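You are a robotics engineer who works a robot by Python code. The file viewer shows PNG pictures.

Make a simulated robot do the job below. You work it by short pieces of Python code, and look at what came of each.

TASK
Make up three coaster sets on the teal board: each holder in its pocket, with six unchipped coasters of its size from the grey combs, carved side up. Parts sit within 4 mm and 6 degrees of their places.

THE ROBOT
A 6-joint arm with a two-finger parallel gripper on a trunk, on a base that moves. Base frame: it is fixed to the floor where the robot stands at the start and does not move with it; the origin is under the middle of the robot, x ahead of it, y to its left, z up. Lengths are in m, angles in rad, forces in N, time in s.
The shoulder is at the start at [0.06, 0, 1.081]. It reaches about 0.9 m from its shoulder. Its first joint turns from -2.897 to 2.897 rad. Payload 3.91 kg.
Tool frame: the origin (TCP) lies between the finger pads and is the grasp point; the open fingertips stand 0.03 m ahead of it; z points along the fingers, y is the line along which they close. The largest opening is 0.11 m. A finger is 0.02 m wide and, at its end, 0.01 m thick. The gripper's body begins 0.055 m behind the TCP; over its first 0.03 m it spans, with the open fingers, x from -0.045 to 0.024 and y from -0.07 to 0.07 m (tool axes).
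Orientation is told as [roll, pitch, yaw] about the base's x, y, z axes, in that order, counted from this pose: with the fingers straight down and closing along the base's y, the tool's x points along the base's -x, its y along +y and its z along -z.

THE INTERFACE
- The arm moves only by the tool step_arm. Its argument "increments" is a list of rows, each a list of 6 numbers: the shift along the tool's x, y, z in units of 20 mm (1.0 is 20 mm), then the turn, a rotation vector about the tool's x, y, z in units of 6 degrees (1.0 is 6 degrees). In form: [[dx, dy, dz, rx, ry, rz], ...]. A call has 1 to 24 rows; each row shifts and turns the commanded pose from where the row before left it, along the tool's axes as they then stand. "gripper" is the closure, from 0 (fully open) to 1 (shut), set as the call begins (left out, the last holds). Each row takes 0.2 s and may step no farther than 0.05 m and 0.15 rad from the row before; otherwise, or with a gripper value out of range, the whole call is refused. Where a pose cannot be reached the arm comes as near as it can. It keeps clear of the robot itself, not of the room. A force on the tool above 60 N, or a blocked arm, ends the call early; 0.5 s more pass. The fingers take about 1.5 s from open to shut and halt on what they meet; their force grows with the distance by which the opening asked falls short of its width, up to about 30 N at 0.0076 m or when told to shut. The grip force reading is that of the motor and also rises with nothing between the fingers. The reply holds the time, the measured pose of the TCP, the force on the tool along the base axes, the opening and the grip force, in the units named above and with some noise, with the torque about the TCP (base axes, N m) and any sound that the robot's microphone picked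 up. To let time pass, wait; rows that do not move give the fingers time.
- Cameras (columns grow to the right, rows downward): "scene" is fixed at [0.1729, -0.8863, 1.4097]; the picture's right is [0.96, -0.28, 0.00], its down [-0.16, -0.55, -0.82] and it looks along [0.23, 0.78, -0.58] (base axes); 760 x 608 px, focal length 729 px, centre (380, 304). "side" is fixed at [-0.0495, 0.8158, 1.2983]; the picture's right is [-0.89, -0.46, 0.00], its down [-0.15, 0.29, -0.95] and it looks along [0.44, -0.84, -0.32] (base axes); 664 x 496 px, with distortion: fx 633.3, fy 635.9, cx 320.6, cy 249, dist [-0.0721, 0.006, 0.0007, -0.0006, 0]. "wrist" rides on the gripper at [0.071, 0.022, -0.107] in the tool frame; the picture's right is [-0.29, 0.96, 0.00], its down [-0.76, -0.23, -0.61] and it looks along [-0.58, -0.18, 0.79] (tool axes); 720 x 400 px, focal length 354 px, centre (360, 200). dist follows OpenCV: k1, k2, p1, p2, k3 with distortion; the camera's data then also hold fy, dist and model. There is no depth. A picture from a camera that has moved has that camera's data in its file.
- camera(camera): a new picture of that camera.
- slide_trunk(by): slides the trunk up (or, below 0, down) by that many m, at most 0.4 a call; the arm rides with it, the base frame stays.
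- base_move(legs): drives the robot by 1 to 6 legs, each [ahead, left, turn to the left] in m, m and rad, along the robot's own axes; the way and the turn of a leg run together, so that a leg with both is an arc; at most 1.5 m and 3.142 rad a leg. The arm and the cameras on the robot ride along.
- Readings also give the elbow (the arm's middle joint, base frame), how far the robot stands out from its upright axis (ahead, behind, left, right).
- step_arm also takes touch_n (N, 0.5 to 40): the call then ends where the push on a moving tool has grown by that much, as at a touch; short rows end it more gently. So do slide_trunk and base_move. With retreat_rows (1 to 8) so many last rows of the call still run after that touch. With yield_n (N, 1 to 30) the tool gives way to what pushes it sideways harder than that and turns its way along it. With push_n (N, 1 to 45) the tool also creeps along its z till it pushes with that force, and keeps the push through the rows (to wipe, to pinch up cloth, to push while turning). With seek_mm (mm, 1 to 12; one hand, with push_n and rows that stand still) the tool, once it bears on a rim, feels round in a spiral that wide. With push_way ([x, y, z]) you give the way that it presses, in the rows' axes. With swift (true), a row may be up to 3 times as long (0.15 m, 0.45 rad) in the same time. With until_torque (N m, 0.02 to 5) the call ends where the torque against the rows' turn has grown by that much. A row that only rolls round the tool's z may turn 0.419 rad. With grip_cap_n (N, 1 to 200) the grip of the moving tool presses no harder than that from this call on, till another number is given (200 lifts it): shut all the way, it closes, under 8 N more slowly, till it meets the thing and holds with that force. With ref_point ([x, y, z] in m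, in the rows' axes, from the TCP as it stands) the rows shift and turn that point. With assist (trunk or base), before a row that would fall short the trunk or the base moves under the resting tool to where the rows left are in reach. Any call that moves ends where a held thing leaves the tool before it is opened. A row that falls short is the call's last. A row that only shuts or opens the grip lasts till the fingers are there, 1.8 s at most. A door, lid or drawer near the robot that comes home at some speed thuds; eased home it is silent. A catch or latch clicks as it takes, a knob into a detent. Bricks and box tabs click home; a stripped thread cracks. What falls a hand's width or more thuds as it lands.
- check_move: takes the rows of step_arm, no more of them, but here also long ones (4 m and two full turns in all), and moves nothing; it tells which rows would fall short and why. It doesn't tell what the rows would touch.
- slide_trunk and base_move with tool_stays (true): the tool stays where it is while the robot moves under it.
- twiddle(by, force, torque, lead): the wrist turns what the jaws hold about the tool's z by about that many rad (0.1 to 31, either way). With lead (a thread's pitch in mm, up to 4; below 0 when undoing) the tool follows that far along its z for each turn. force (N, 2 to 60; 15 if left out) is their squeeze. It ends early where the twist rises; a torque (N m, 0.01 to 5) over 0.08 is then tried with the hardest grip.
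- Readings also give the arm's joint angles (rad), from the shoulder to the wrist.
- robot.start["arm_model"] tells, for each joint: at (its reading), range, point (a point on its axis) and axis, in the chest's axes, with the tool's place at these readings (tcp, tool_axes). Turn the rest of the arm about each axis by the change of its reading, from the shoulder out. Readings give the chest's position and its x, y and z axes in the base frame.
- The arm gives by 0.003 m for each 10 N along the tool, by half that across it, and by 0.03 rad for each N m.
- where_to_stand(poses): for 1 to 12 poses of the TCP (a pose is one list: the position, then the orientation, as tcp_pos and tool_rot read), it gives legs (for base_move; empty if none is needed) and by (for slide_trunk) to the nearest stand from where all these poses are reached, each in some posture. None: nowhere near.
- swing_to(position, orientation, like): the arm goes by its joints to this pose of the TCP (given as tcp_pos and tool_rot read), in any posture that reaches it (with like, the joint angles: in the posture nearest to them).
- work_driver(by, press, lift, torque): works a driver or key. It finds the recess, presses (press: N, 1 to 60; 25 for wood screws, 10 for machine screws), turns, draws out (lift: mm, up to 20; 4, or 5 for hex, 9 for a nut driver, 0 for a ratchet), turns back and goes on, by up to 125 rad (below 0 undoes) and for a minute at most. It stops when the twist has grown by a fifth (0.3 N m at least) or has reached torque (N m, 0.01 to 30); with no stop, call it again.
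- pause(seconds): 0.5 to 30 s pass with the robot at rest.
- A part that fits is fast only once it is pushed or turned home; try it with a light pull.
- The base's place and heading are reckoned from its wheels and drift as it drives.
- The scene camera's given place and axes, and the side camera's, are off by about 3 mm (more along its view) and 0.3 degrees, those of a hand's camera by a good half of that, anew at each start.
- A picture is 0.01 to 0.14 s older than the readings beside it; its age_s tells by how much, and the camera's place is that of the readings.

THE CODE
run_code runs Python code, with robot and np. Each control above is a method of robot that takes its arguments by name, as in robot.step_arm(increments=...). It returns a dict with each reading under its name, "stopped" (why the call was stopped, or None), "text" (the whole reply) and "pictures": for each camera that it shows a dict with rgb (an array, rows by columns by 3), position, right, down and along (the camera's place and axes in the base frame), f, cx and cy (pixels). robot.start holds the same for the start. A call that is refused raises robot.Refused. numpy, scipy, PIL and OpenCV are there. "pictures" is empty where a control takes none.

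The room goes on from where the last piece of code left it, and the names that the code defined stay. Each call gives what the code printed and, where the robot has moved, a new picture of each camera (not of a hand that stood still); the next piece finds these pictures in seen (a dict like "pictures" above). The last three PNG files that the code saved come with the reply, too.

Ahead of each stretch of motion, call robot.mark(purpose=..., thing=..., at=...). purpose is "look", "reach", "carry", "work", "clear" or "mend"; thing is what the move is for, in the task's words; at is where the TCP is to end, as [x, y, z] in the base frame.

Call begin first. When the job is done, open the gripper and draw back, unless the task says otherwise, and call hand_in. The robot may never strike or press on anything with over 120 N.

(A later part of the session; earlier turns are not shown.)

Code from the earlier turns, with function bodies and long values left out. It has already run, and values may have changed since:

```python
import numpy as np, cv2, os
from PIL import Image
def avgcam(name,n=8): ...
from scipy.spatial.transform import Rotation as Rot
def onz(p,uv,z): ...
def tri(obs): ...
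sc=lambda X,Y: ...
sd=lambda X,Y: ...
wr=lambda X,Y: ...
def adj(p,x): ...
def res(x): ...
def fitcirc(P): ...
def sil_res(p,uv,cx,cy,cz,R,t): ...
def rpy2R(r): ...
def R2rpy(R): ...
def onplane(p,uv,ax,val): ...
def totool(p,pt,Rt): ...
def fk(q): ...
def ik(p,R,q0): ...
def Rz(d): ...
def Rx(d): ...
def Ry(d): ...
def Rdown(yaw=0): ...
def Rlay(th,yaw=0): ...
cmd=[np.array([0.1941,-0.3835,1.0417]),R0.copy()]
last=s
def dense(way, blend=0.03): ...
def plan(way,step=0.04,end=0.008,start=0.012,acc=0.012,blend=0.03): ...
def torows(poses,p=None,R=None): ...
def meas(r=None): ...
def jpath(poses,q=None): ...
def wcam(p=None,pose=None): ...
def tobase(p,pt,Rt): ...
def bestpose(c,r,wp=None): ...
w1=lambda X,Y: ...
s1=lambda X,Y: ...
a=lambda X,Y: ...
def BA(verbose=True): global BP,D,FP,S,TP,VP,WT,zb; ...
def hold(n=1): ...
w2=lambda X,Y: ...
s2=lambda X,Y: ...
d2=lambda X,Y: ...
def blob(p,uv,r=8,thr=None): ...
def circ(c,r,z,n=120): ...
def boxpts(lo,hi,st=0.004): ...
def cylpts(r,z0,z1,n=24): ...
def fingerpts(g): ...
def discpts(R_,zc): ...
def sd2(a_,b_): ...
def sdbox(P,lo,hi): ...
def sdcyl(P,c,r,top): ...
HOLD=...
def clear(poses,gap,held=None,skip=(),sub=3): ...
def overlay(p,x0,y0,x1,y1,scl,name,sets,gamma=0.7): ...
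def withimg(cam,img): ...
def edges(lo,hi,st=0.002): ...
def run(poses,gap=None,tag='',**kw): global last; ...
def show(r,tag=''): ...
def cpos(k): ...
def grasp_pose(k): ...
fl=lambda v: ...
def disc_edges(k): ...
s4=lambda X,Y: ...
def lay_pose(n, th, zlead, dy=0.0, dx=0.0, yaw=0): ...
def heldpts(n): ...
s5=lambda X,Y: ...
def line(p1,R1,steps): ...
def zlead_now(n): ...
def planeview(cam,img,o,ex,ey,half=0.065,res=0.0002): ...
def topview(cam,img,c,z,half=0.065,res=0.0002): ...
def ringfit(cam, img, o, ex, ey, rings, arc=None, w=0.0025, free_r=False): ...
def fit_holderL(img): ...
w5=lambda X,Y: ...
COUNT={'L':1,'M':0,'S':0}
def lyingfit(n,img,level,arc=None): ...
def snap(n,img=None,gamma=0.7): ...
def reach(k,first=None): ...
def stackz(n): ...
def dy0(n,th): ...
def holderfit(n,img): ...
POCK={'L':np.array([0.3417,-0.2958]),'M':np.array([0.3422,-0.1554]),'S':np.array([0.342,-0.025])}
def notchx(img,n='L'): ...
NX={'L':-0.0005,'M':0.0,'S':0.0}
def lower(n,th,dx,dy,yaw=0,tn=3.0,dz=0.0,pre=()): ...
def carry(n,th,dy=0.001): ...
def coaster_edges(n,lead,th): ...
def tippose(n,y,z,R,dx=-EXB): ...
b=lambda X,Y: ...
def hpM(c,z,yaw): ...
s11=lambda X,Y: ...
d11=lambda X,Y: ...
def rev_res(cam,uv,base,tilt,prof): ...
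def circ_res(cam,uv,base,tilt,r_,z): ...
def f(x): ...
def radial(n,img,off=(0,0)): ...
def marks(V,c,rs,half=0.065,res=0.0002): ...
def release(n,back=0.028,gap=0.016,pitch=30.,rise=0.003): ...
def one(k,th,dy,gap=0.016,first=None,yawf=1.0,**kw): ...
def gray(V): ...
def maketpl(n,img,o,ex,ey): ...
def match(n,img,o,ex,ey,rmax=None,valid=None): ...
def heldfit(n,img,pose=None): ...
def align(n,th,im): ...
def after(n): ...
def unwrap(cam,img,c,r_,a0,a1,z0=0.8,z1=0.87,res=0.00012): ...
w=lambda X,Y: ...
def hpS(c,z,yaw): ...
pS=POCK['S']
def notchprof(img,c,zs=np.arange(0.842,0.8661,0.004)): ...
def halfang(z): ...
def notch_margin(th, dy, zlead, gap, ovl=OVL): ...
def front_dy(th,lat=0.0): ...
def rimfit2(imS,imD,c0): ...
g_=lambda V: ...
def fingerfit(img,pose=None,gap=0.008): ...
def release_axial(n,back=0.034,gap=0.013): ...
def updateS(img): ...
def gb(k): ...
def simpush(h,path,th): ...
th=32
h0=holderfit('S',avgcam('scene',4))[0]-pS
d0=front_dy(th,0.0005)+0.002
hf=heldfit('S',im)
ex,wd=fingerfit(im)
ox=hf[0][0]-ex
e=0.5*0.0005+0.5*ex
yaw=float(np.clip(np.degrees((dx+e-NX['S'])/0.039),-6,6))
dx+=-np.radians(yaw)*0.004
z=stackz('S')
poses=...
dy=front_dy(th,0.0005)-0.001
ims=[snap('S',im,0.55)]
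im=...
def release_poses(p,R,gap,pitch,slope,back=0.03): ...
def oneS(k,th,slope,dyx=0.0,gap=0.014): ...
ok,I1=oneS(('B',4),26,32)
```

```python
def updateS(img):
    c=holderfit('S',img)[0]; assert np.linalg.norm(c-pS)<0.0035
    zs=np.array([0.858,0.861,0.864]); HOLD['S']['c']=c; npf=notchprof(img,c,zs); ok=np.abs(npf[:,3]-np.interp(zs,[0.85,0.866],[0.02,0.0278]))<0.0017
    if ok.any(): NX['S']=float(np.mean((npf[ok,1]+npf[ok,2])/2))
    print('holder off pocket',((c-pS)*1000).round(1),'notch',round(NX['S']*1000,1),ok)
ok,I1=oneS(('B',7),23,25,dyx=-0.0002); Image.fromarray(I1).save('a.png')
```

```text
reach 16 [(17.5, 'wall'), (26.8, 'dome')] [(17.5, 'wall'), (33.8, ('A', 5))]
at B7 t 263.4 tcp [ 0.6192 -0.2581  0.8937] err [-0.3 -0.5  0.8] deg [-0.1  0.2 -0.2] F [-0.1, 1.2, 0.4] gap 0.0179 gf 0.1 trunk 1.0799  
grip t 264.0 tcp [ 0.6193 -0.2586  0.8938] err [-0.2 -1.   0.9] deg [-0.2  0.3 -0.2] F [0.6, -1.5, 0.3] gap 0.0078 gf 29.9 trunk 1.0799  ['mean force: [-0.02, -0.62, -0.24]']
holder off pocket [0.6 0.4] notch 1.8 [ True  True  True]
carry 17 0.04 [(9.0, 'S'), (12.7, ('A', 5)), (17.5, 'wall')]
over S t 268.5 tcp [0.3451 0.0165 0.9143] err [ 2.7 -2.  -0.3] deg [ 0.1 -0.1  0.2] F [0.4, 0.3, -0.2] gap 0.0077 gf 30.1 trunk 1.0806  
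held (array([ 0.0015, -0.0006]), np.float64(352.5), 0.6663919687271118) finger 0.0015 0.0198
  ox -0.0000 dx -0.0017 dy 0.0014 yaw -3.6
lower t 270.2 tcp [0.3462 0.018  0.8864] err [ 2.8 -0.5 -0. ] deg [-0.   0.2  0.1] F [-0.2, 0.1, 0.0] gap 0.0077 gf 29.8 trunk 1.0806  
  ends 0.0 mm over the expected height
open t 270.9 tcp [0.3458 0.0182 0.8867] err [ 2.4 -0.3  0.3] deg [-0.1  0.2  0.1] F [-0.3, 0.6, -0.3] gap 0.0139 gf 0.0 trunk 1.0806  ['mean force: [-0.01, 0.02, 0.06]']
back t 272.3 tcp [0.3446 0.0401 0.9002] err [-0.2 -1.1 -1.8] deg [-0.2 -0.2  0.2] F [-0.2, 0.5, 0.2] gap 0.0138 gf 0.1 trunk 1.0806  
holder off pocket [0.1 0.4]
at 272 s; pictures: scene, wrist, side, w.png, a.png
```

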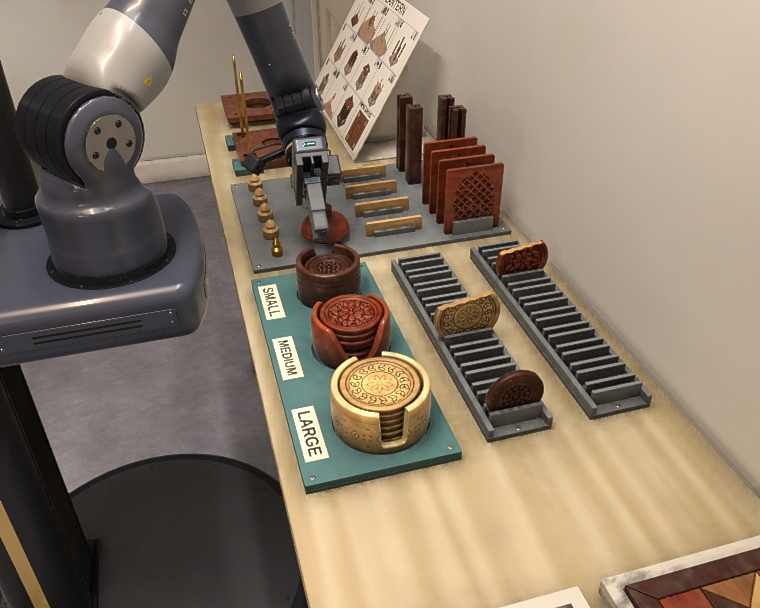

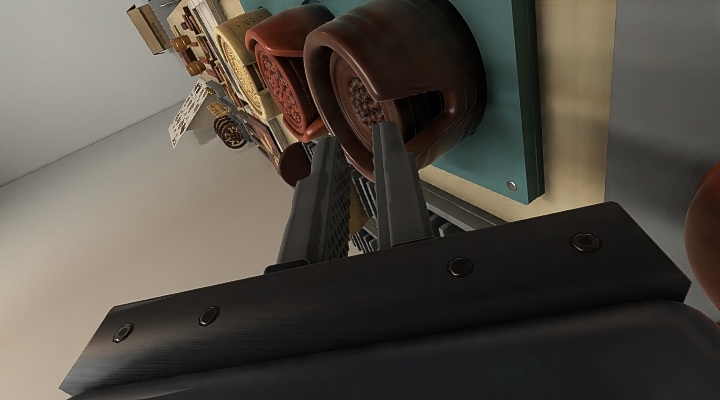

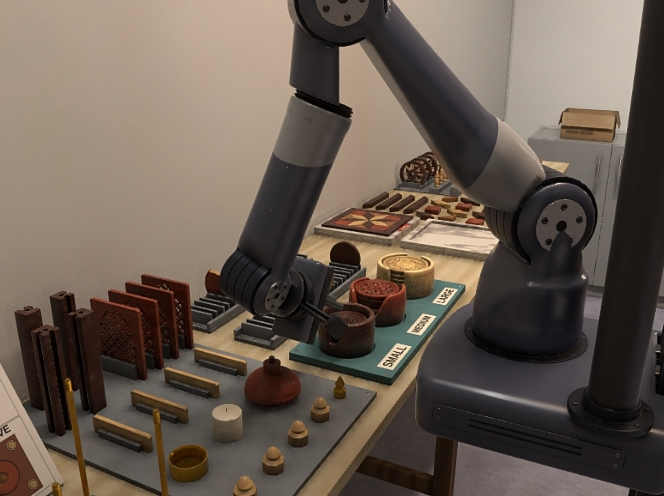

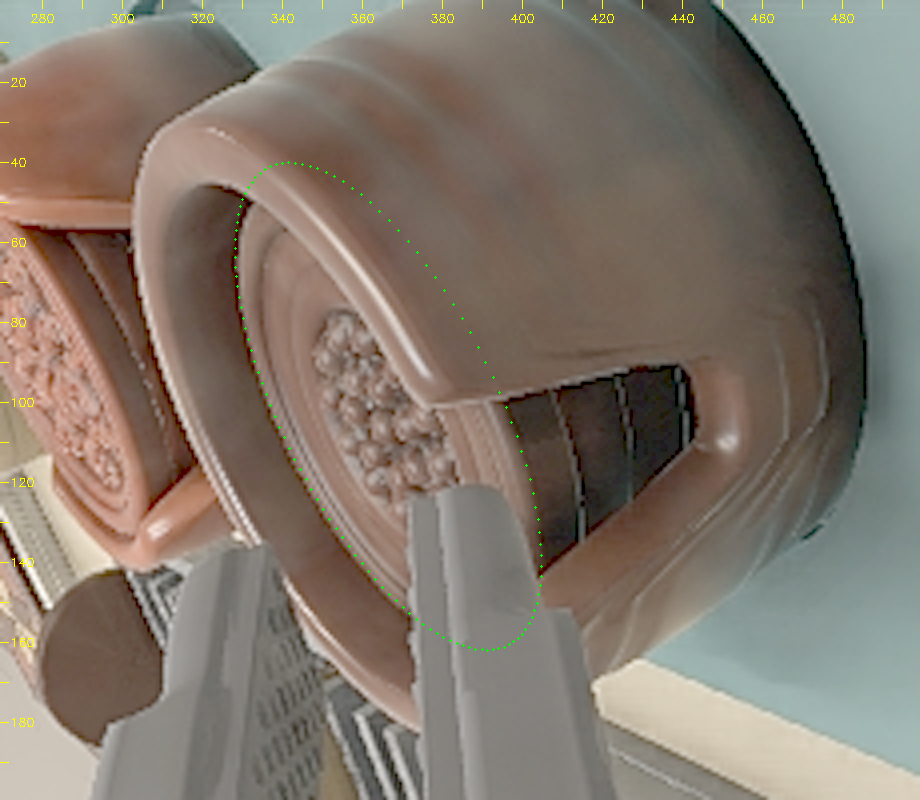

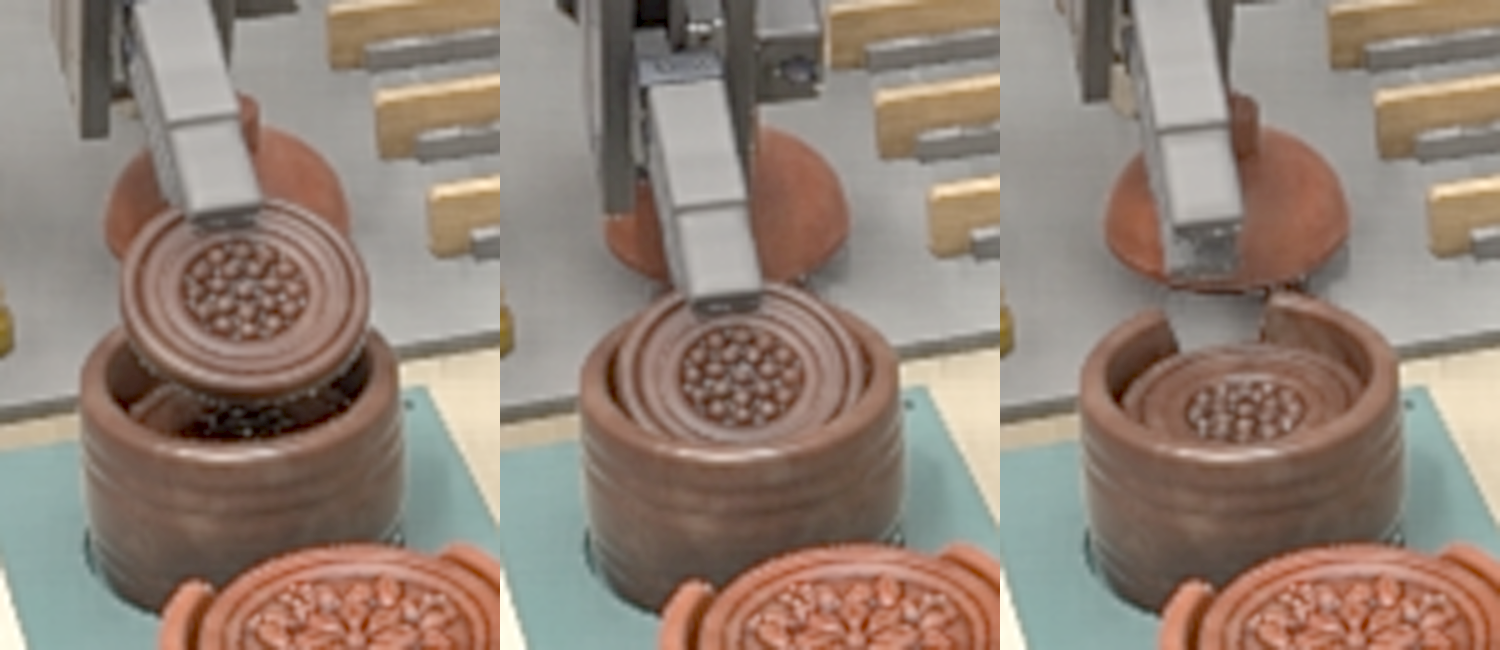

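```python
ok,I1=oneS(('A',9),21,12,dyx=-0.0007); Image.fromarray(I1).save('a.png'); print(ok,COUNT)
```

```text
reach 16 [(29.0, 'dome'), (32.4, ('A', 5))] [(32.4, ('A', 5)), (44.3, 'M')]
at A9 t 276.6 tcp [ 0.4883 -0.3325  0.8936] err [-2.  -0.7  1. ] deg [-0.2  0.1 -0.1] F [0.5, -0.8, -0.4] gap 0.0177 gf 0.1 trunk 1.0807  
grip t 277.4 tcp [ 0.4881 -0.3327  0.8938] err [-2.2 -0.9  1.2] deg [-0.2  0.2 -0.1] F [-0.4, 0.3, 0.4] gap 0.0077 gf 30.1 trunk 1.0807  ['mean force: [-0.24, -0.04, -0.06]']
holder off pocket [0.7 0.4] notch 1.6 [ True  True  True]
carry 17 0.03 [(9.0, 'S'), (29.3, ('A', 5)), (29.3, 'M')]
over S t 281.3 tcp [0.342  0.0186 0.914 ] err [-0.5 -0.3  2.1] deg [-0.   0.4  0.1] F [0.0, 0.6, 0.9] gap 0.0077 gf 29.7 trunk 1.0802  
held (array([0.    , 0.0009]), np.float64(72.5), 0.7260098457336426) finger 0.0001 0.0194
  ox -0.0001 dx -0.0014 dy 0.0005 yaw -3.3
lower t 283.4 tcp [0.3428 0.0178 0.892 ] err [-0.8 -1.1 -0.7] deg [-0.2  0.   0.2] F [-0.1, 1.6, 0.2] gap 0.0077 gf 30.1 trunk 1.0802  
  ends 0.0 mm over the expected height
open t 284.0 tcp [0.344  0.0173 0.8927] err [ 0.4 -1.6 -0. ] deg [-0.3  0.  -0.3] F [-0.5, 0.0, -0.3] gap 0.0139 gf 0.5 trunk 1.0802  ['mean force: [0.22, 0.4, 0.17]']
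back t 285.7 tcp [0.3465 0.0421 0.903 ] err [ 1.5 -0.6  0.4] deg [-0.2 -0.   0.1] F [0.1, -0.9, 0.6] gap 0.0139 gf 0.0 trunk 1.0802  
holder off pocket [ 0.7 -1. ]
True {'L': 6, 'M': 6, 'S': 6}
at 286 s; pictures: scene, wrist, side, w.png, a.png
```

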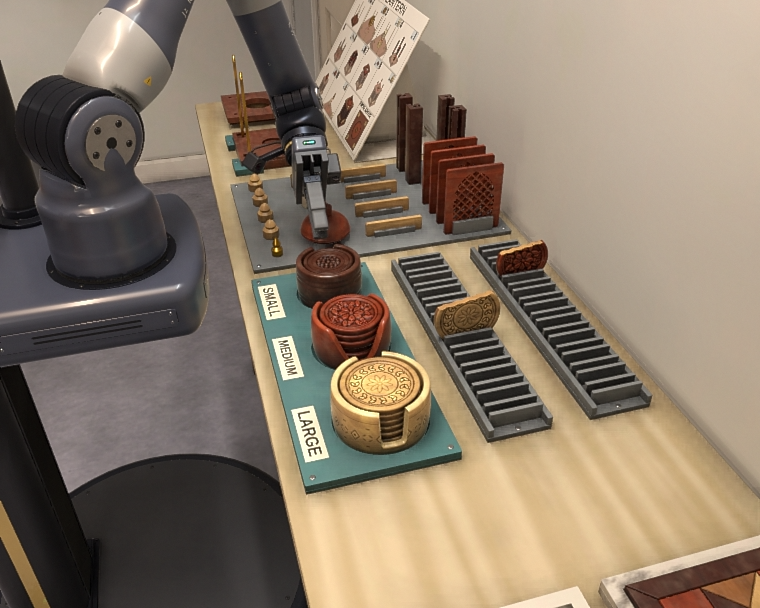

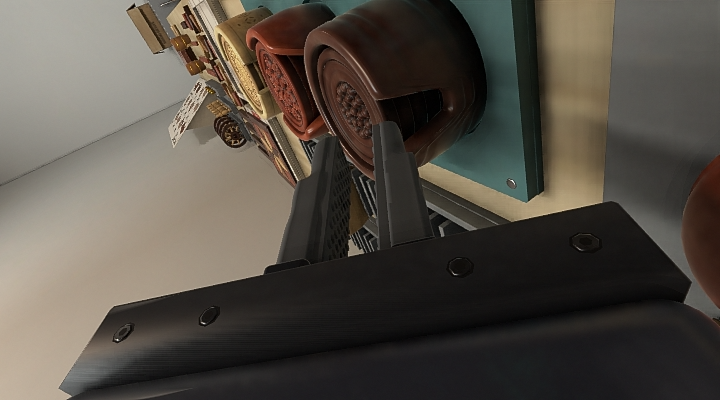

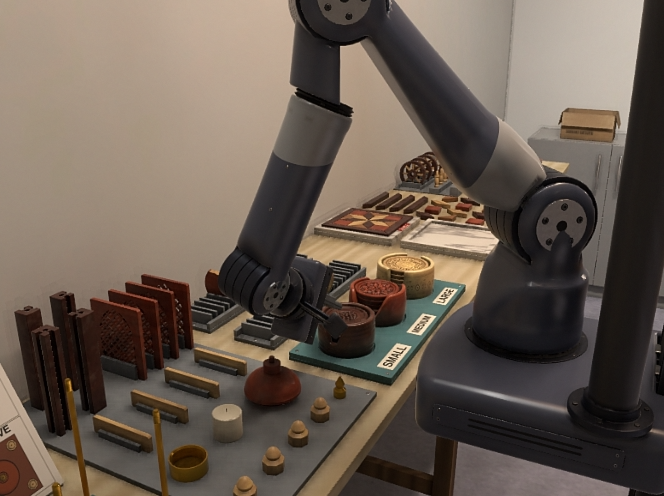

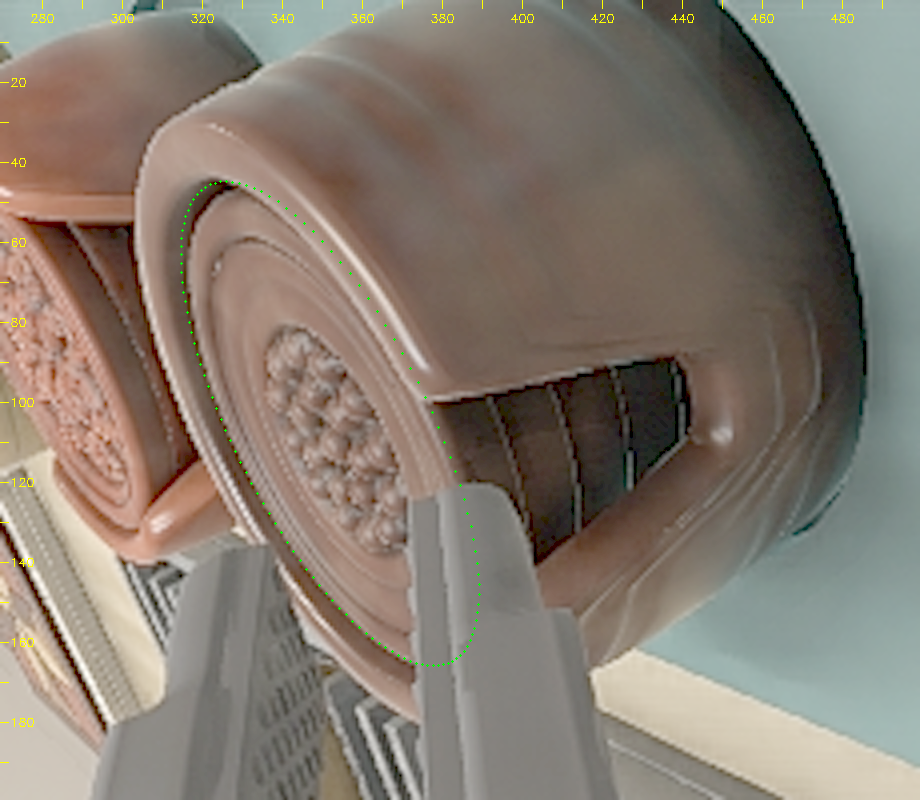

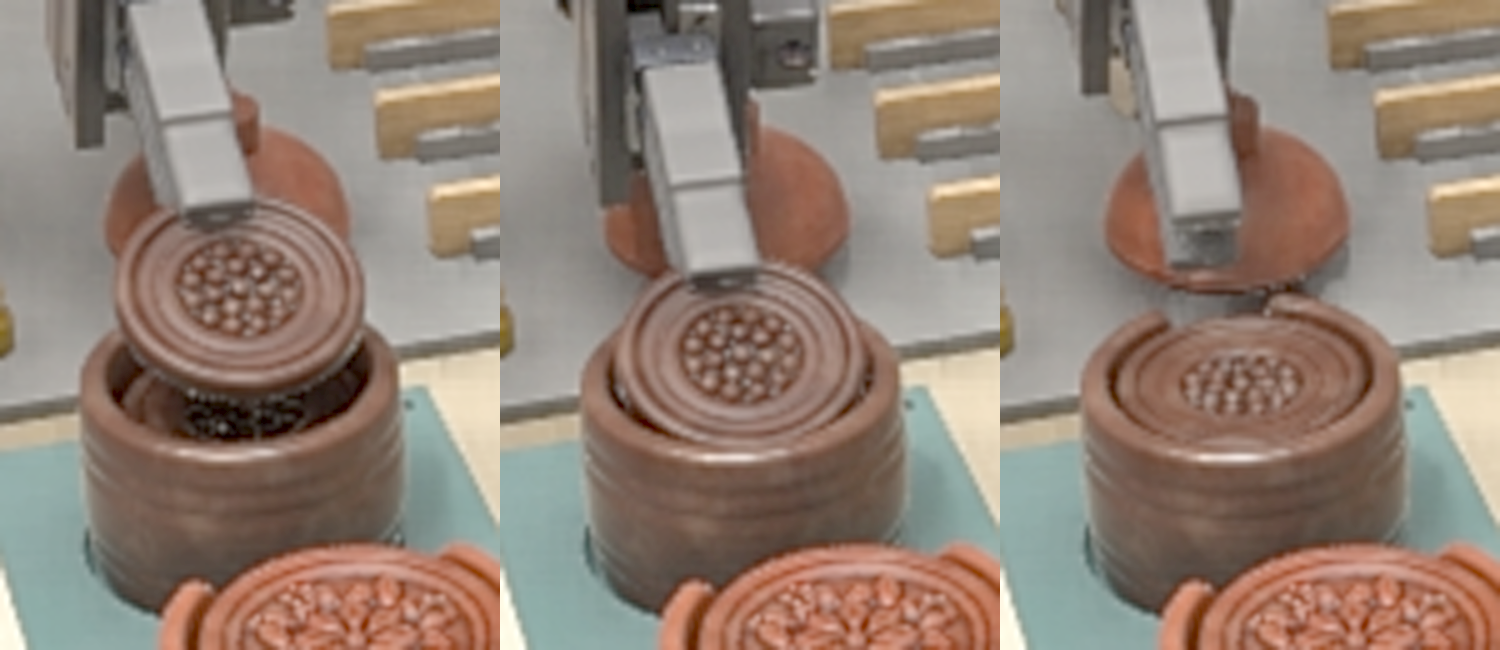

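```python
goal=np.array([0.33,-0.06,1.06])
poses=plan([(cmd[0]+[0,0.005,0.07],cmd[1],0.04),(goal,Rdown(0))],end=0.008,acc=0.010)
print(len(poses))
for i,(p,R) in enumerate([tuple(cmd)]+poses):
    g=min(0.11,0.014+0.075*(0.2*i+0.3))
    print(i,p.round(3),round(g,3),clear([(p,R),(p+[0,0,1e-4],R)],g,skip=('table',))[:2])
print(robot.check_move(increments=torows(poses))['text'])
```

```text
13
0 [0.345 0.043 0.903] 0.036 [(7.7, 'S'), (25.6, 'dome')]
1 [0.345 0.044 0.914] 0.051 [(14.0, 'S'), (34.5, 'dome')]
2 [0.345 0.045 0.934] 0.067 [(26.0, 'S'), (51.7, 'dome')]
3 [0.345 0.044 0.963] 0.082 [(45.1, 'S'), (69.8, 'pegs')]
4 [0.343 0.033 0.985] 0.097 [(59.0, 'S'), (83.8, 'pegs')]
5 [0.341 0.02  0.995] 0.11 [(66.0, 'S'), (90.5, 'pegs')]
6 [0.339 0.007 1.005] 0.11 [(77.4, 'S'), (103.8, 'pegs')]
7 [ 0.338 -0.005  1.016] 0.11 [(90.6, 'S'), (118.5, 'pegs')]
Traceback (most recent call last):
  File "code70", line 6, in <module>
    print(i,p.round(3),round(g,3),clear([(p,R),(p+[0,0,1e-4],R)],g,skip=('table',))[:2])
                                  ~~~~~~~~~~~~~~~~~~~~~~~~~~~~~~~~~~~~~~~~~~~~~~~~~^^^^
KeyError: slice(None, 2, None)
at 286 s; pictures: none, as the robot has not moved
```

```python
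ck=robot.check_move(increments=torows(poses)); print(ck['text'])
if 'short' not in ck['text'] or 'no row' in ck['text'].lower() or 'none' in ck['text'].lower():
    robot.mark(purpose='clear',thing='coaster sets',at=fl(goal))
    r=run(poses,gap=0.11,tag='clear')
```

```text
every row is in reach
clear t 289.1 tcp [ 0.3299 -0.0608  1.06  ] err [-0.1 -0.8  0. ] deg [ 0.2 -0.  -0.1] F [0.0, 0.0, -0.5] gap 0.1098 gf 0.1 trunk 1.0812
at 289 s; pictures: scene, wrist, side
```

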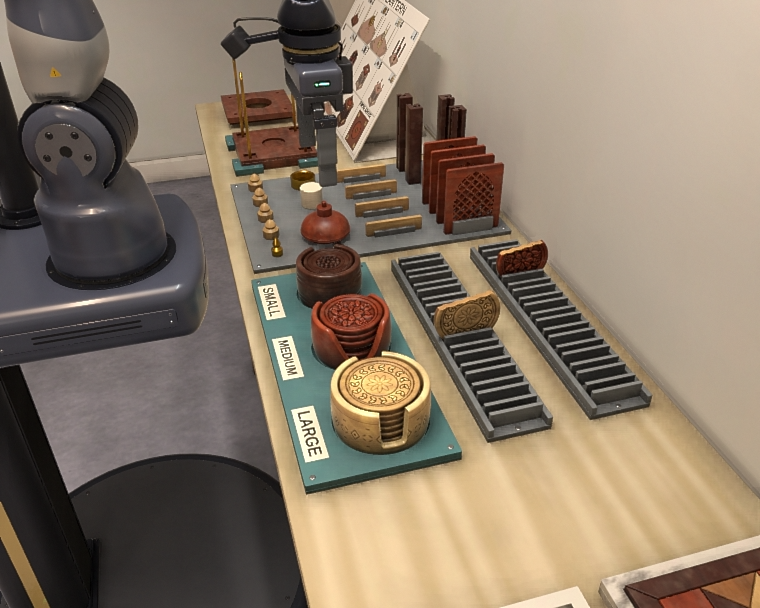

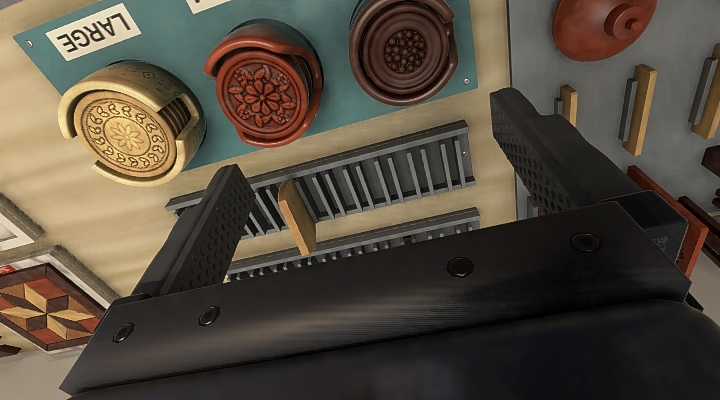

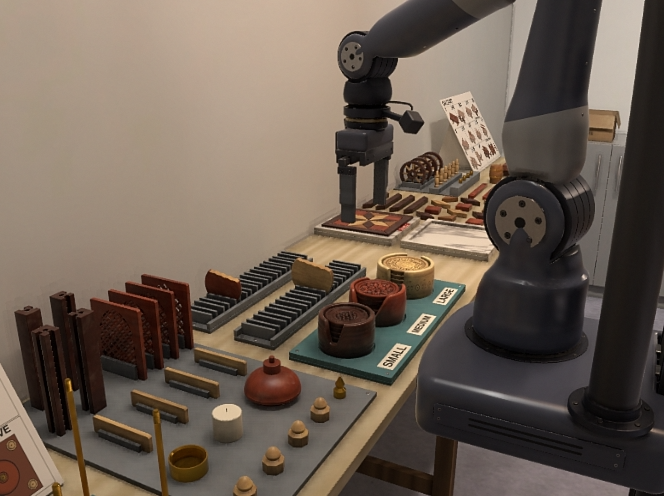

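```python
im=avgcam('scene',6); wi=avgcam('wrist',6); si=avgcam('side',6)
for n in 'LMS':
    P=pS if n=='S' else np.array(POCK[n])[:2]
    try:
        hf=holderfit(n,im); print(n,'holder off pocket mm',((hf[0]-P)*1000).round(1),hf[1:])
    except Exception as e: print(n,e)
def up(a,box,s,g=0.7):
    a=np.asarray(a).astype(float)[box[1]:box[3],box[0]:box[2]]
    a=(255*(a/255)**g).clip(0,255).astype(np.uint8)
    return Image.fromarray(a).resize((a.shape[1]*s,a.shape[0]*s),Image.LANCZOS)
up(im,(270,220,570,480),4).save('f1.png')
up(wi,(40,0,480,200),3,0.6).save('f2.png')
up(si,(190,235,470,385),5,0.6).save('f3.png')
```

```text
L holder off pocket mm [-0.5 -0.7] (np.float64(0.00021578566589293104),)
M holder off pocket mm [0.8 0.1] (np.float64(0.00013405491481905763),)
S holder off pocket mm [ 0.8 -0.8] (np.float64(0.00020637394726707244),)
Traceback (most recent call last):
  File "code72", line 11, in <module>
    up(im,(270,220,570,480),4).save('f1.png')
    ~~^^^^^^^^^^^^^^^^^^^^^^^^
  File "code72", line 8, in up
    a=np.asarray(a).astype(float)[box[1]:box[3],box[0]:box[2]]
      ~~~~~~~~~~~~~~~~~~~~^^^^^^^
TypeError: float() argument must be a string or a real number, not 'dict'
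at 289 s; pictures: none, as the robot has not moved
```

```python
def arr(x):
    if isinstance(x,dict):
        for k in ('rgb','img','im'):
            if k in x: return x[k]
        print(x.keys())
    return x
up(arr(im),(270,220,570,480),4).save('f1.png')
up(arr(wi),(40,0,480,200),3,0.6).save('f2.png')
up(arr(si),(190,235,470,385),5,0.6).save('f3.png')
```

```text
at 289 s; pictures: f1.png, f2.png, f3.png
```

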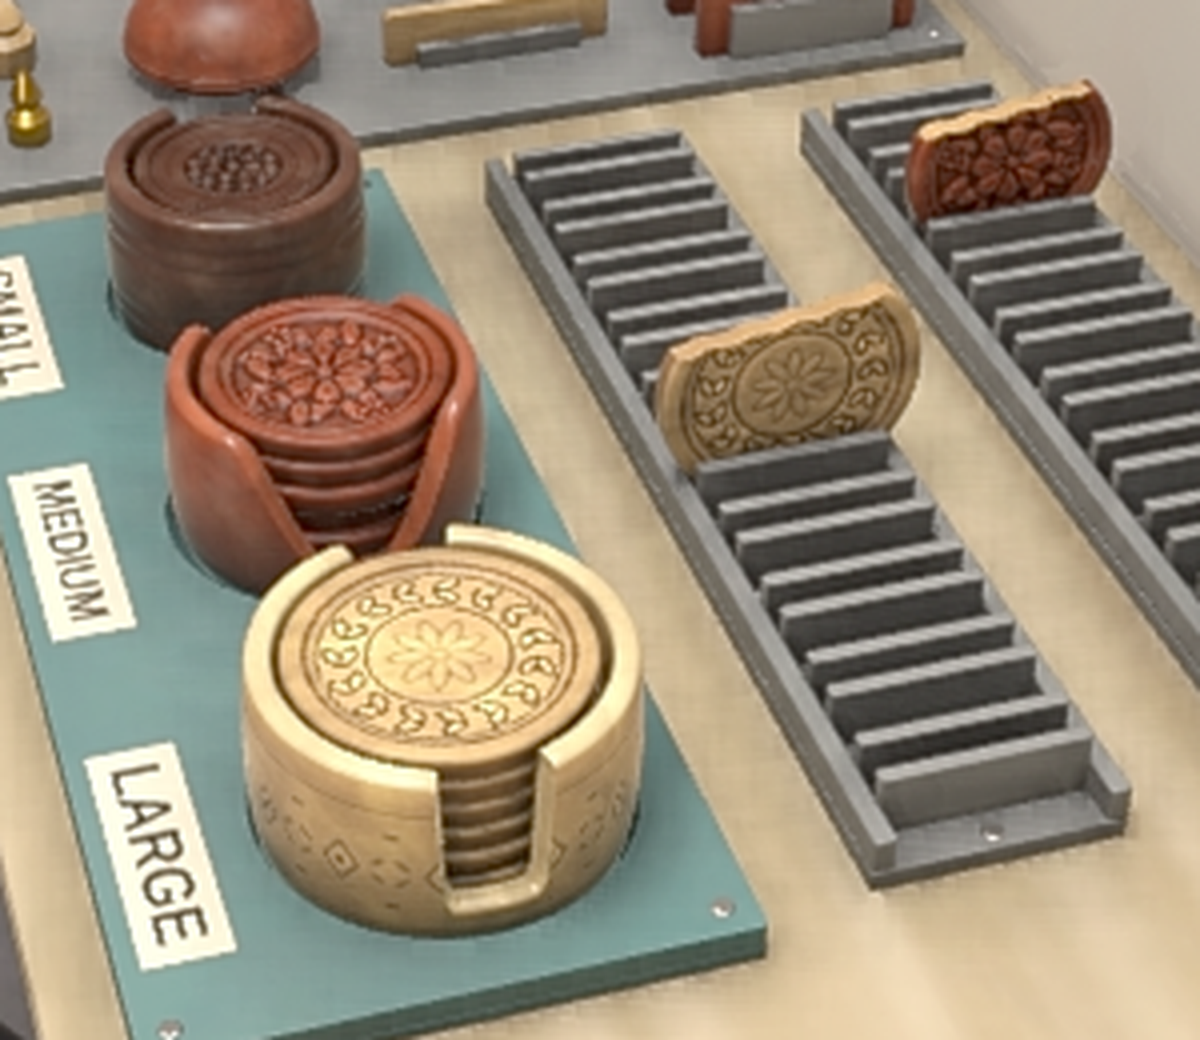

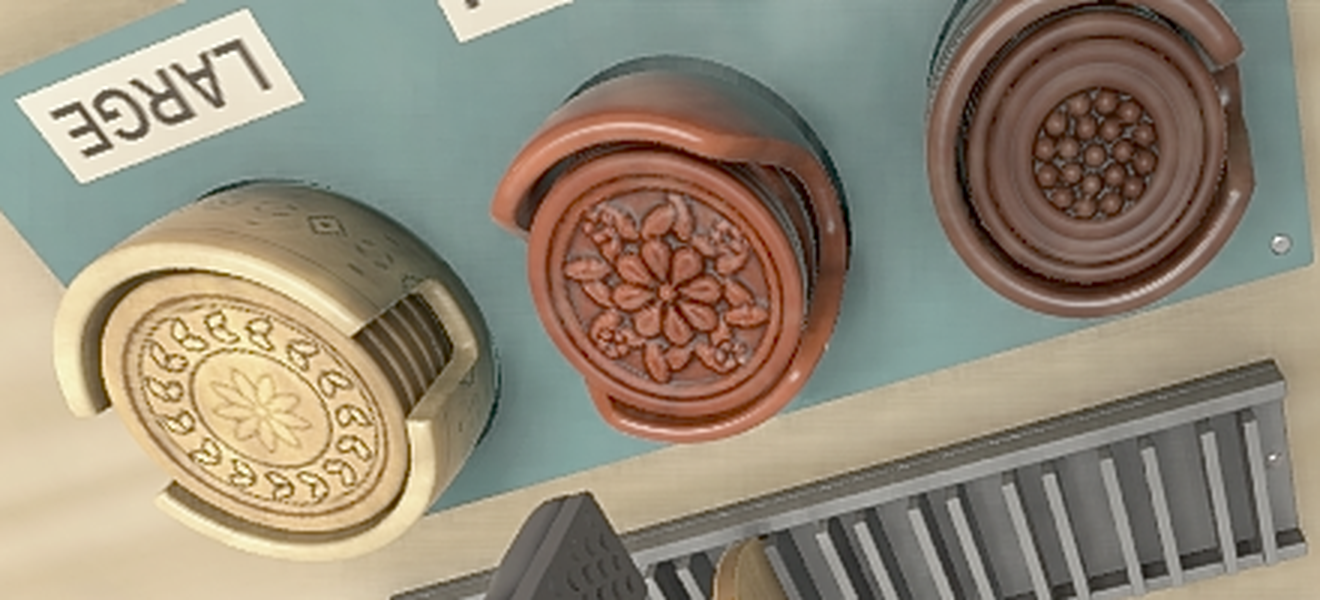

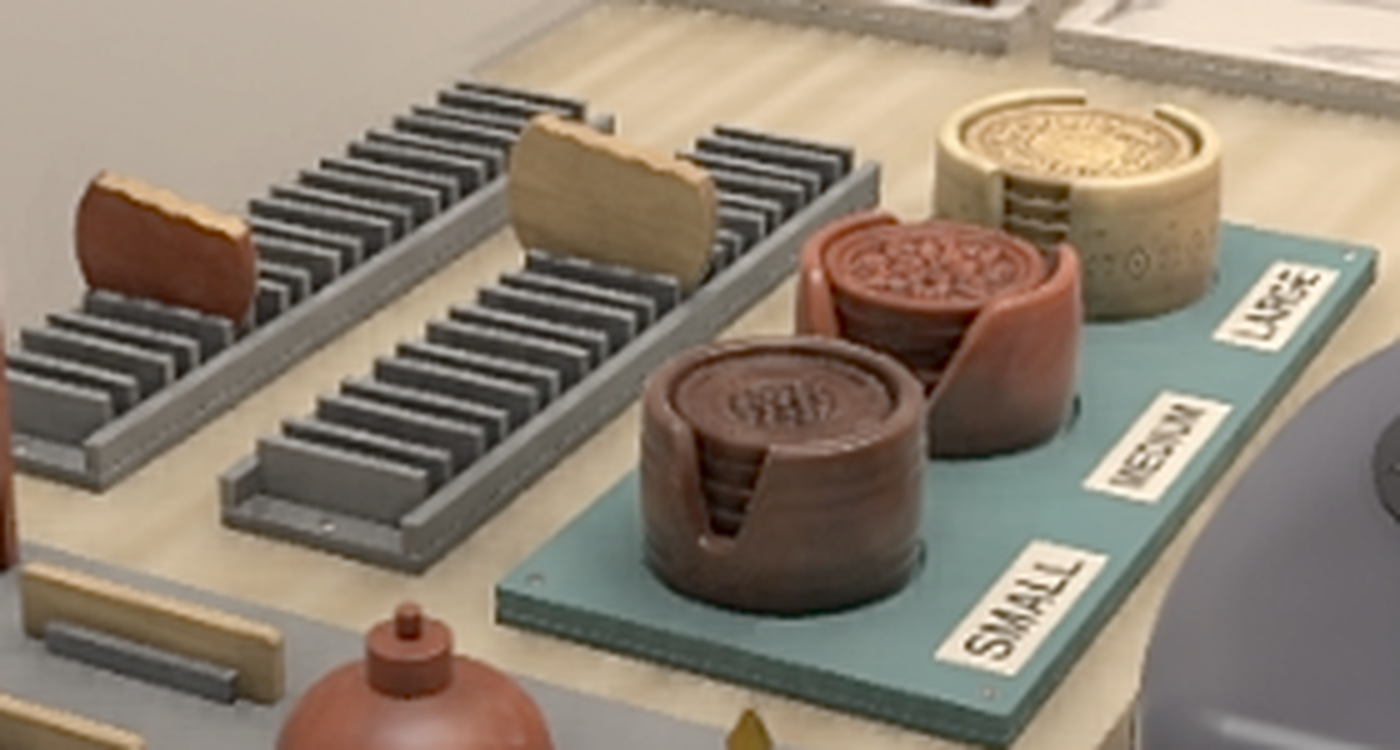

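Request:
hand_in()

```text
Handed in.
```

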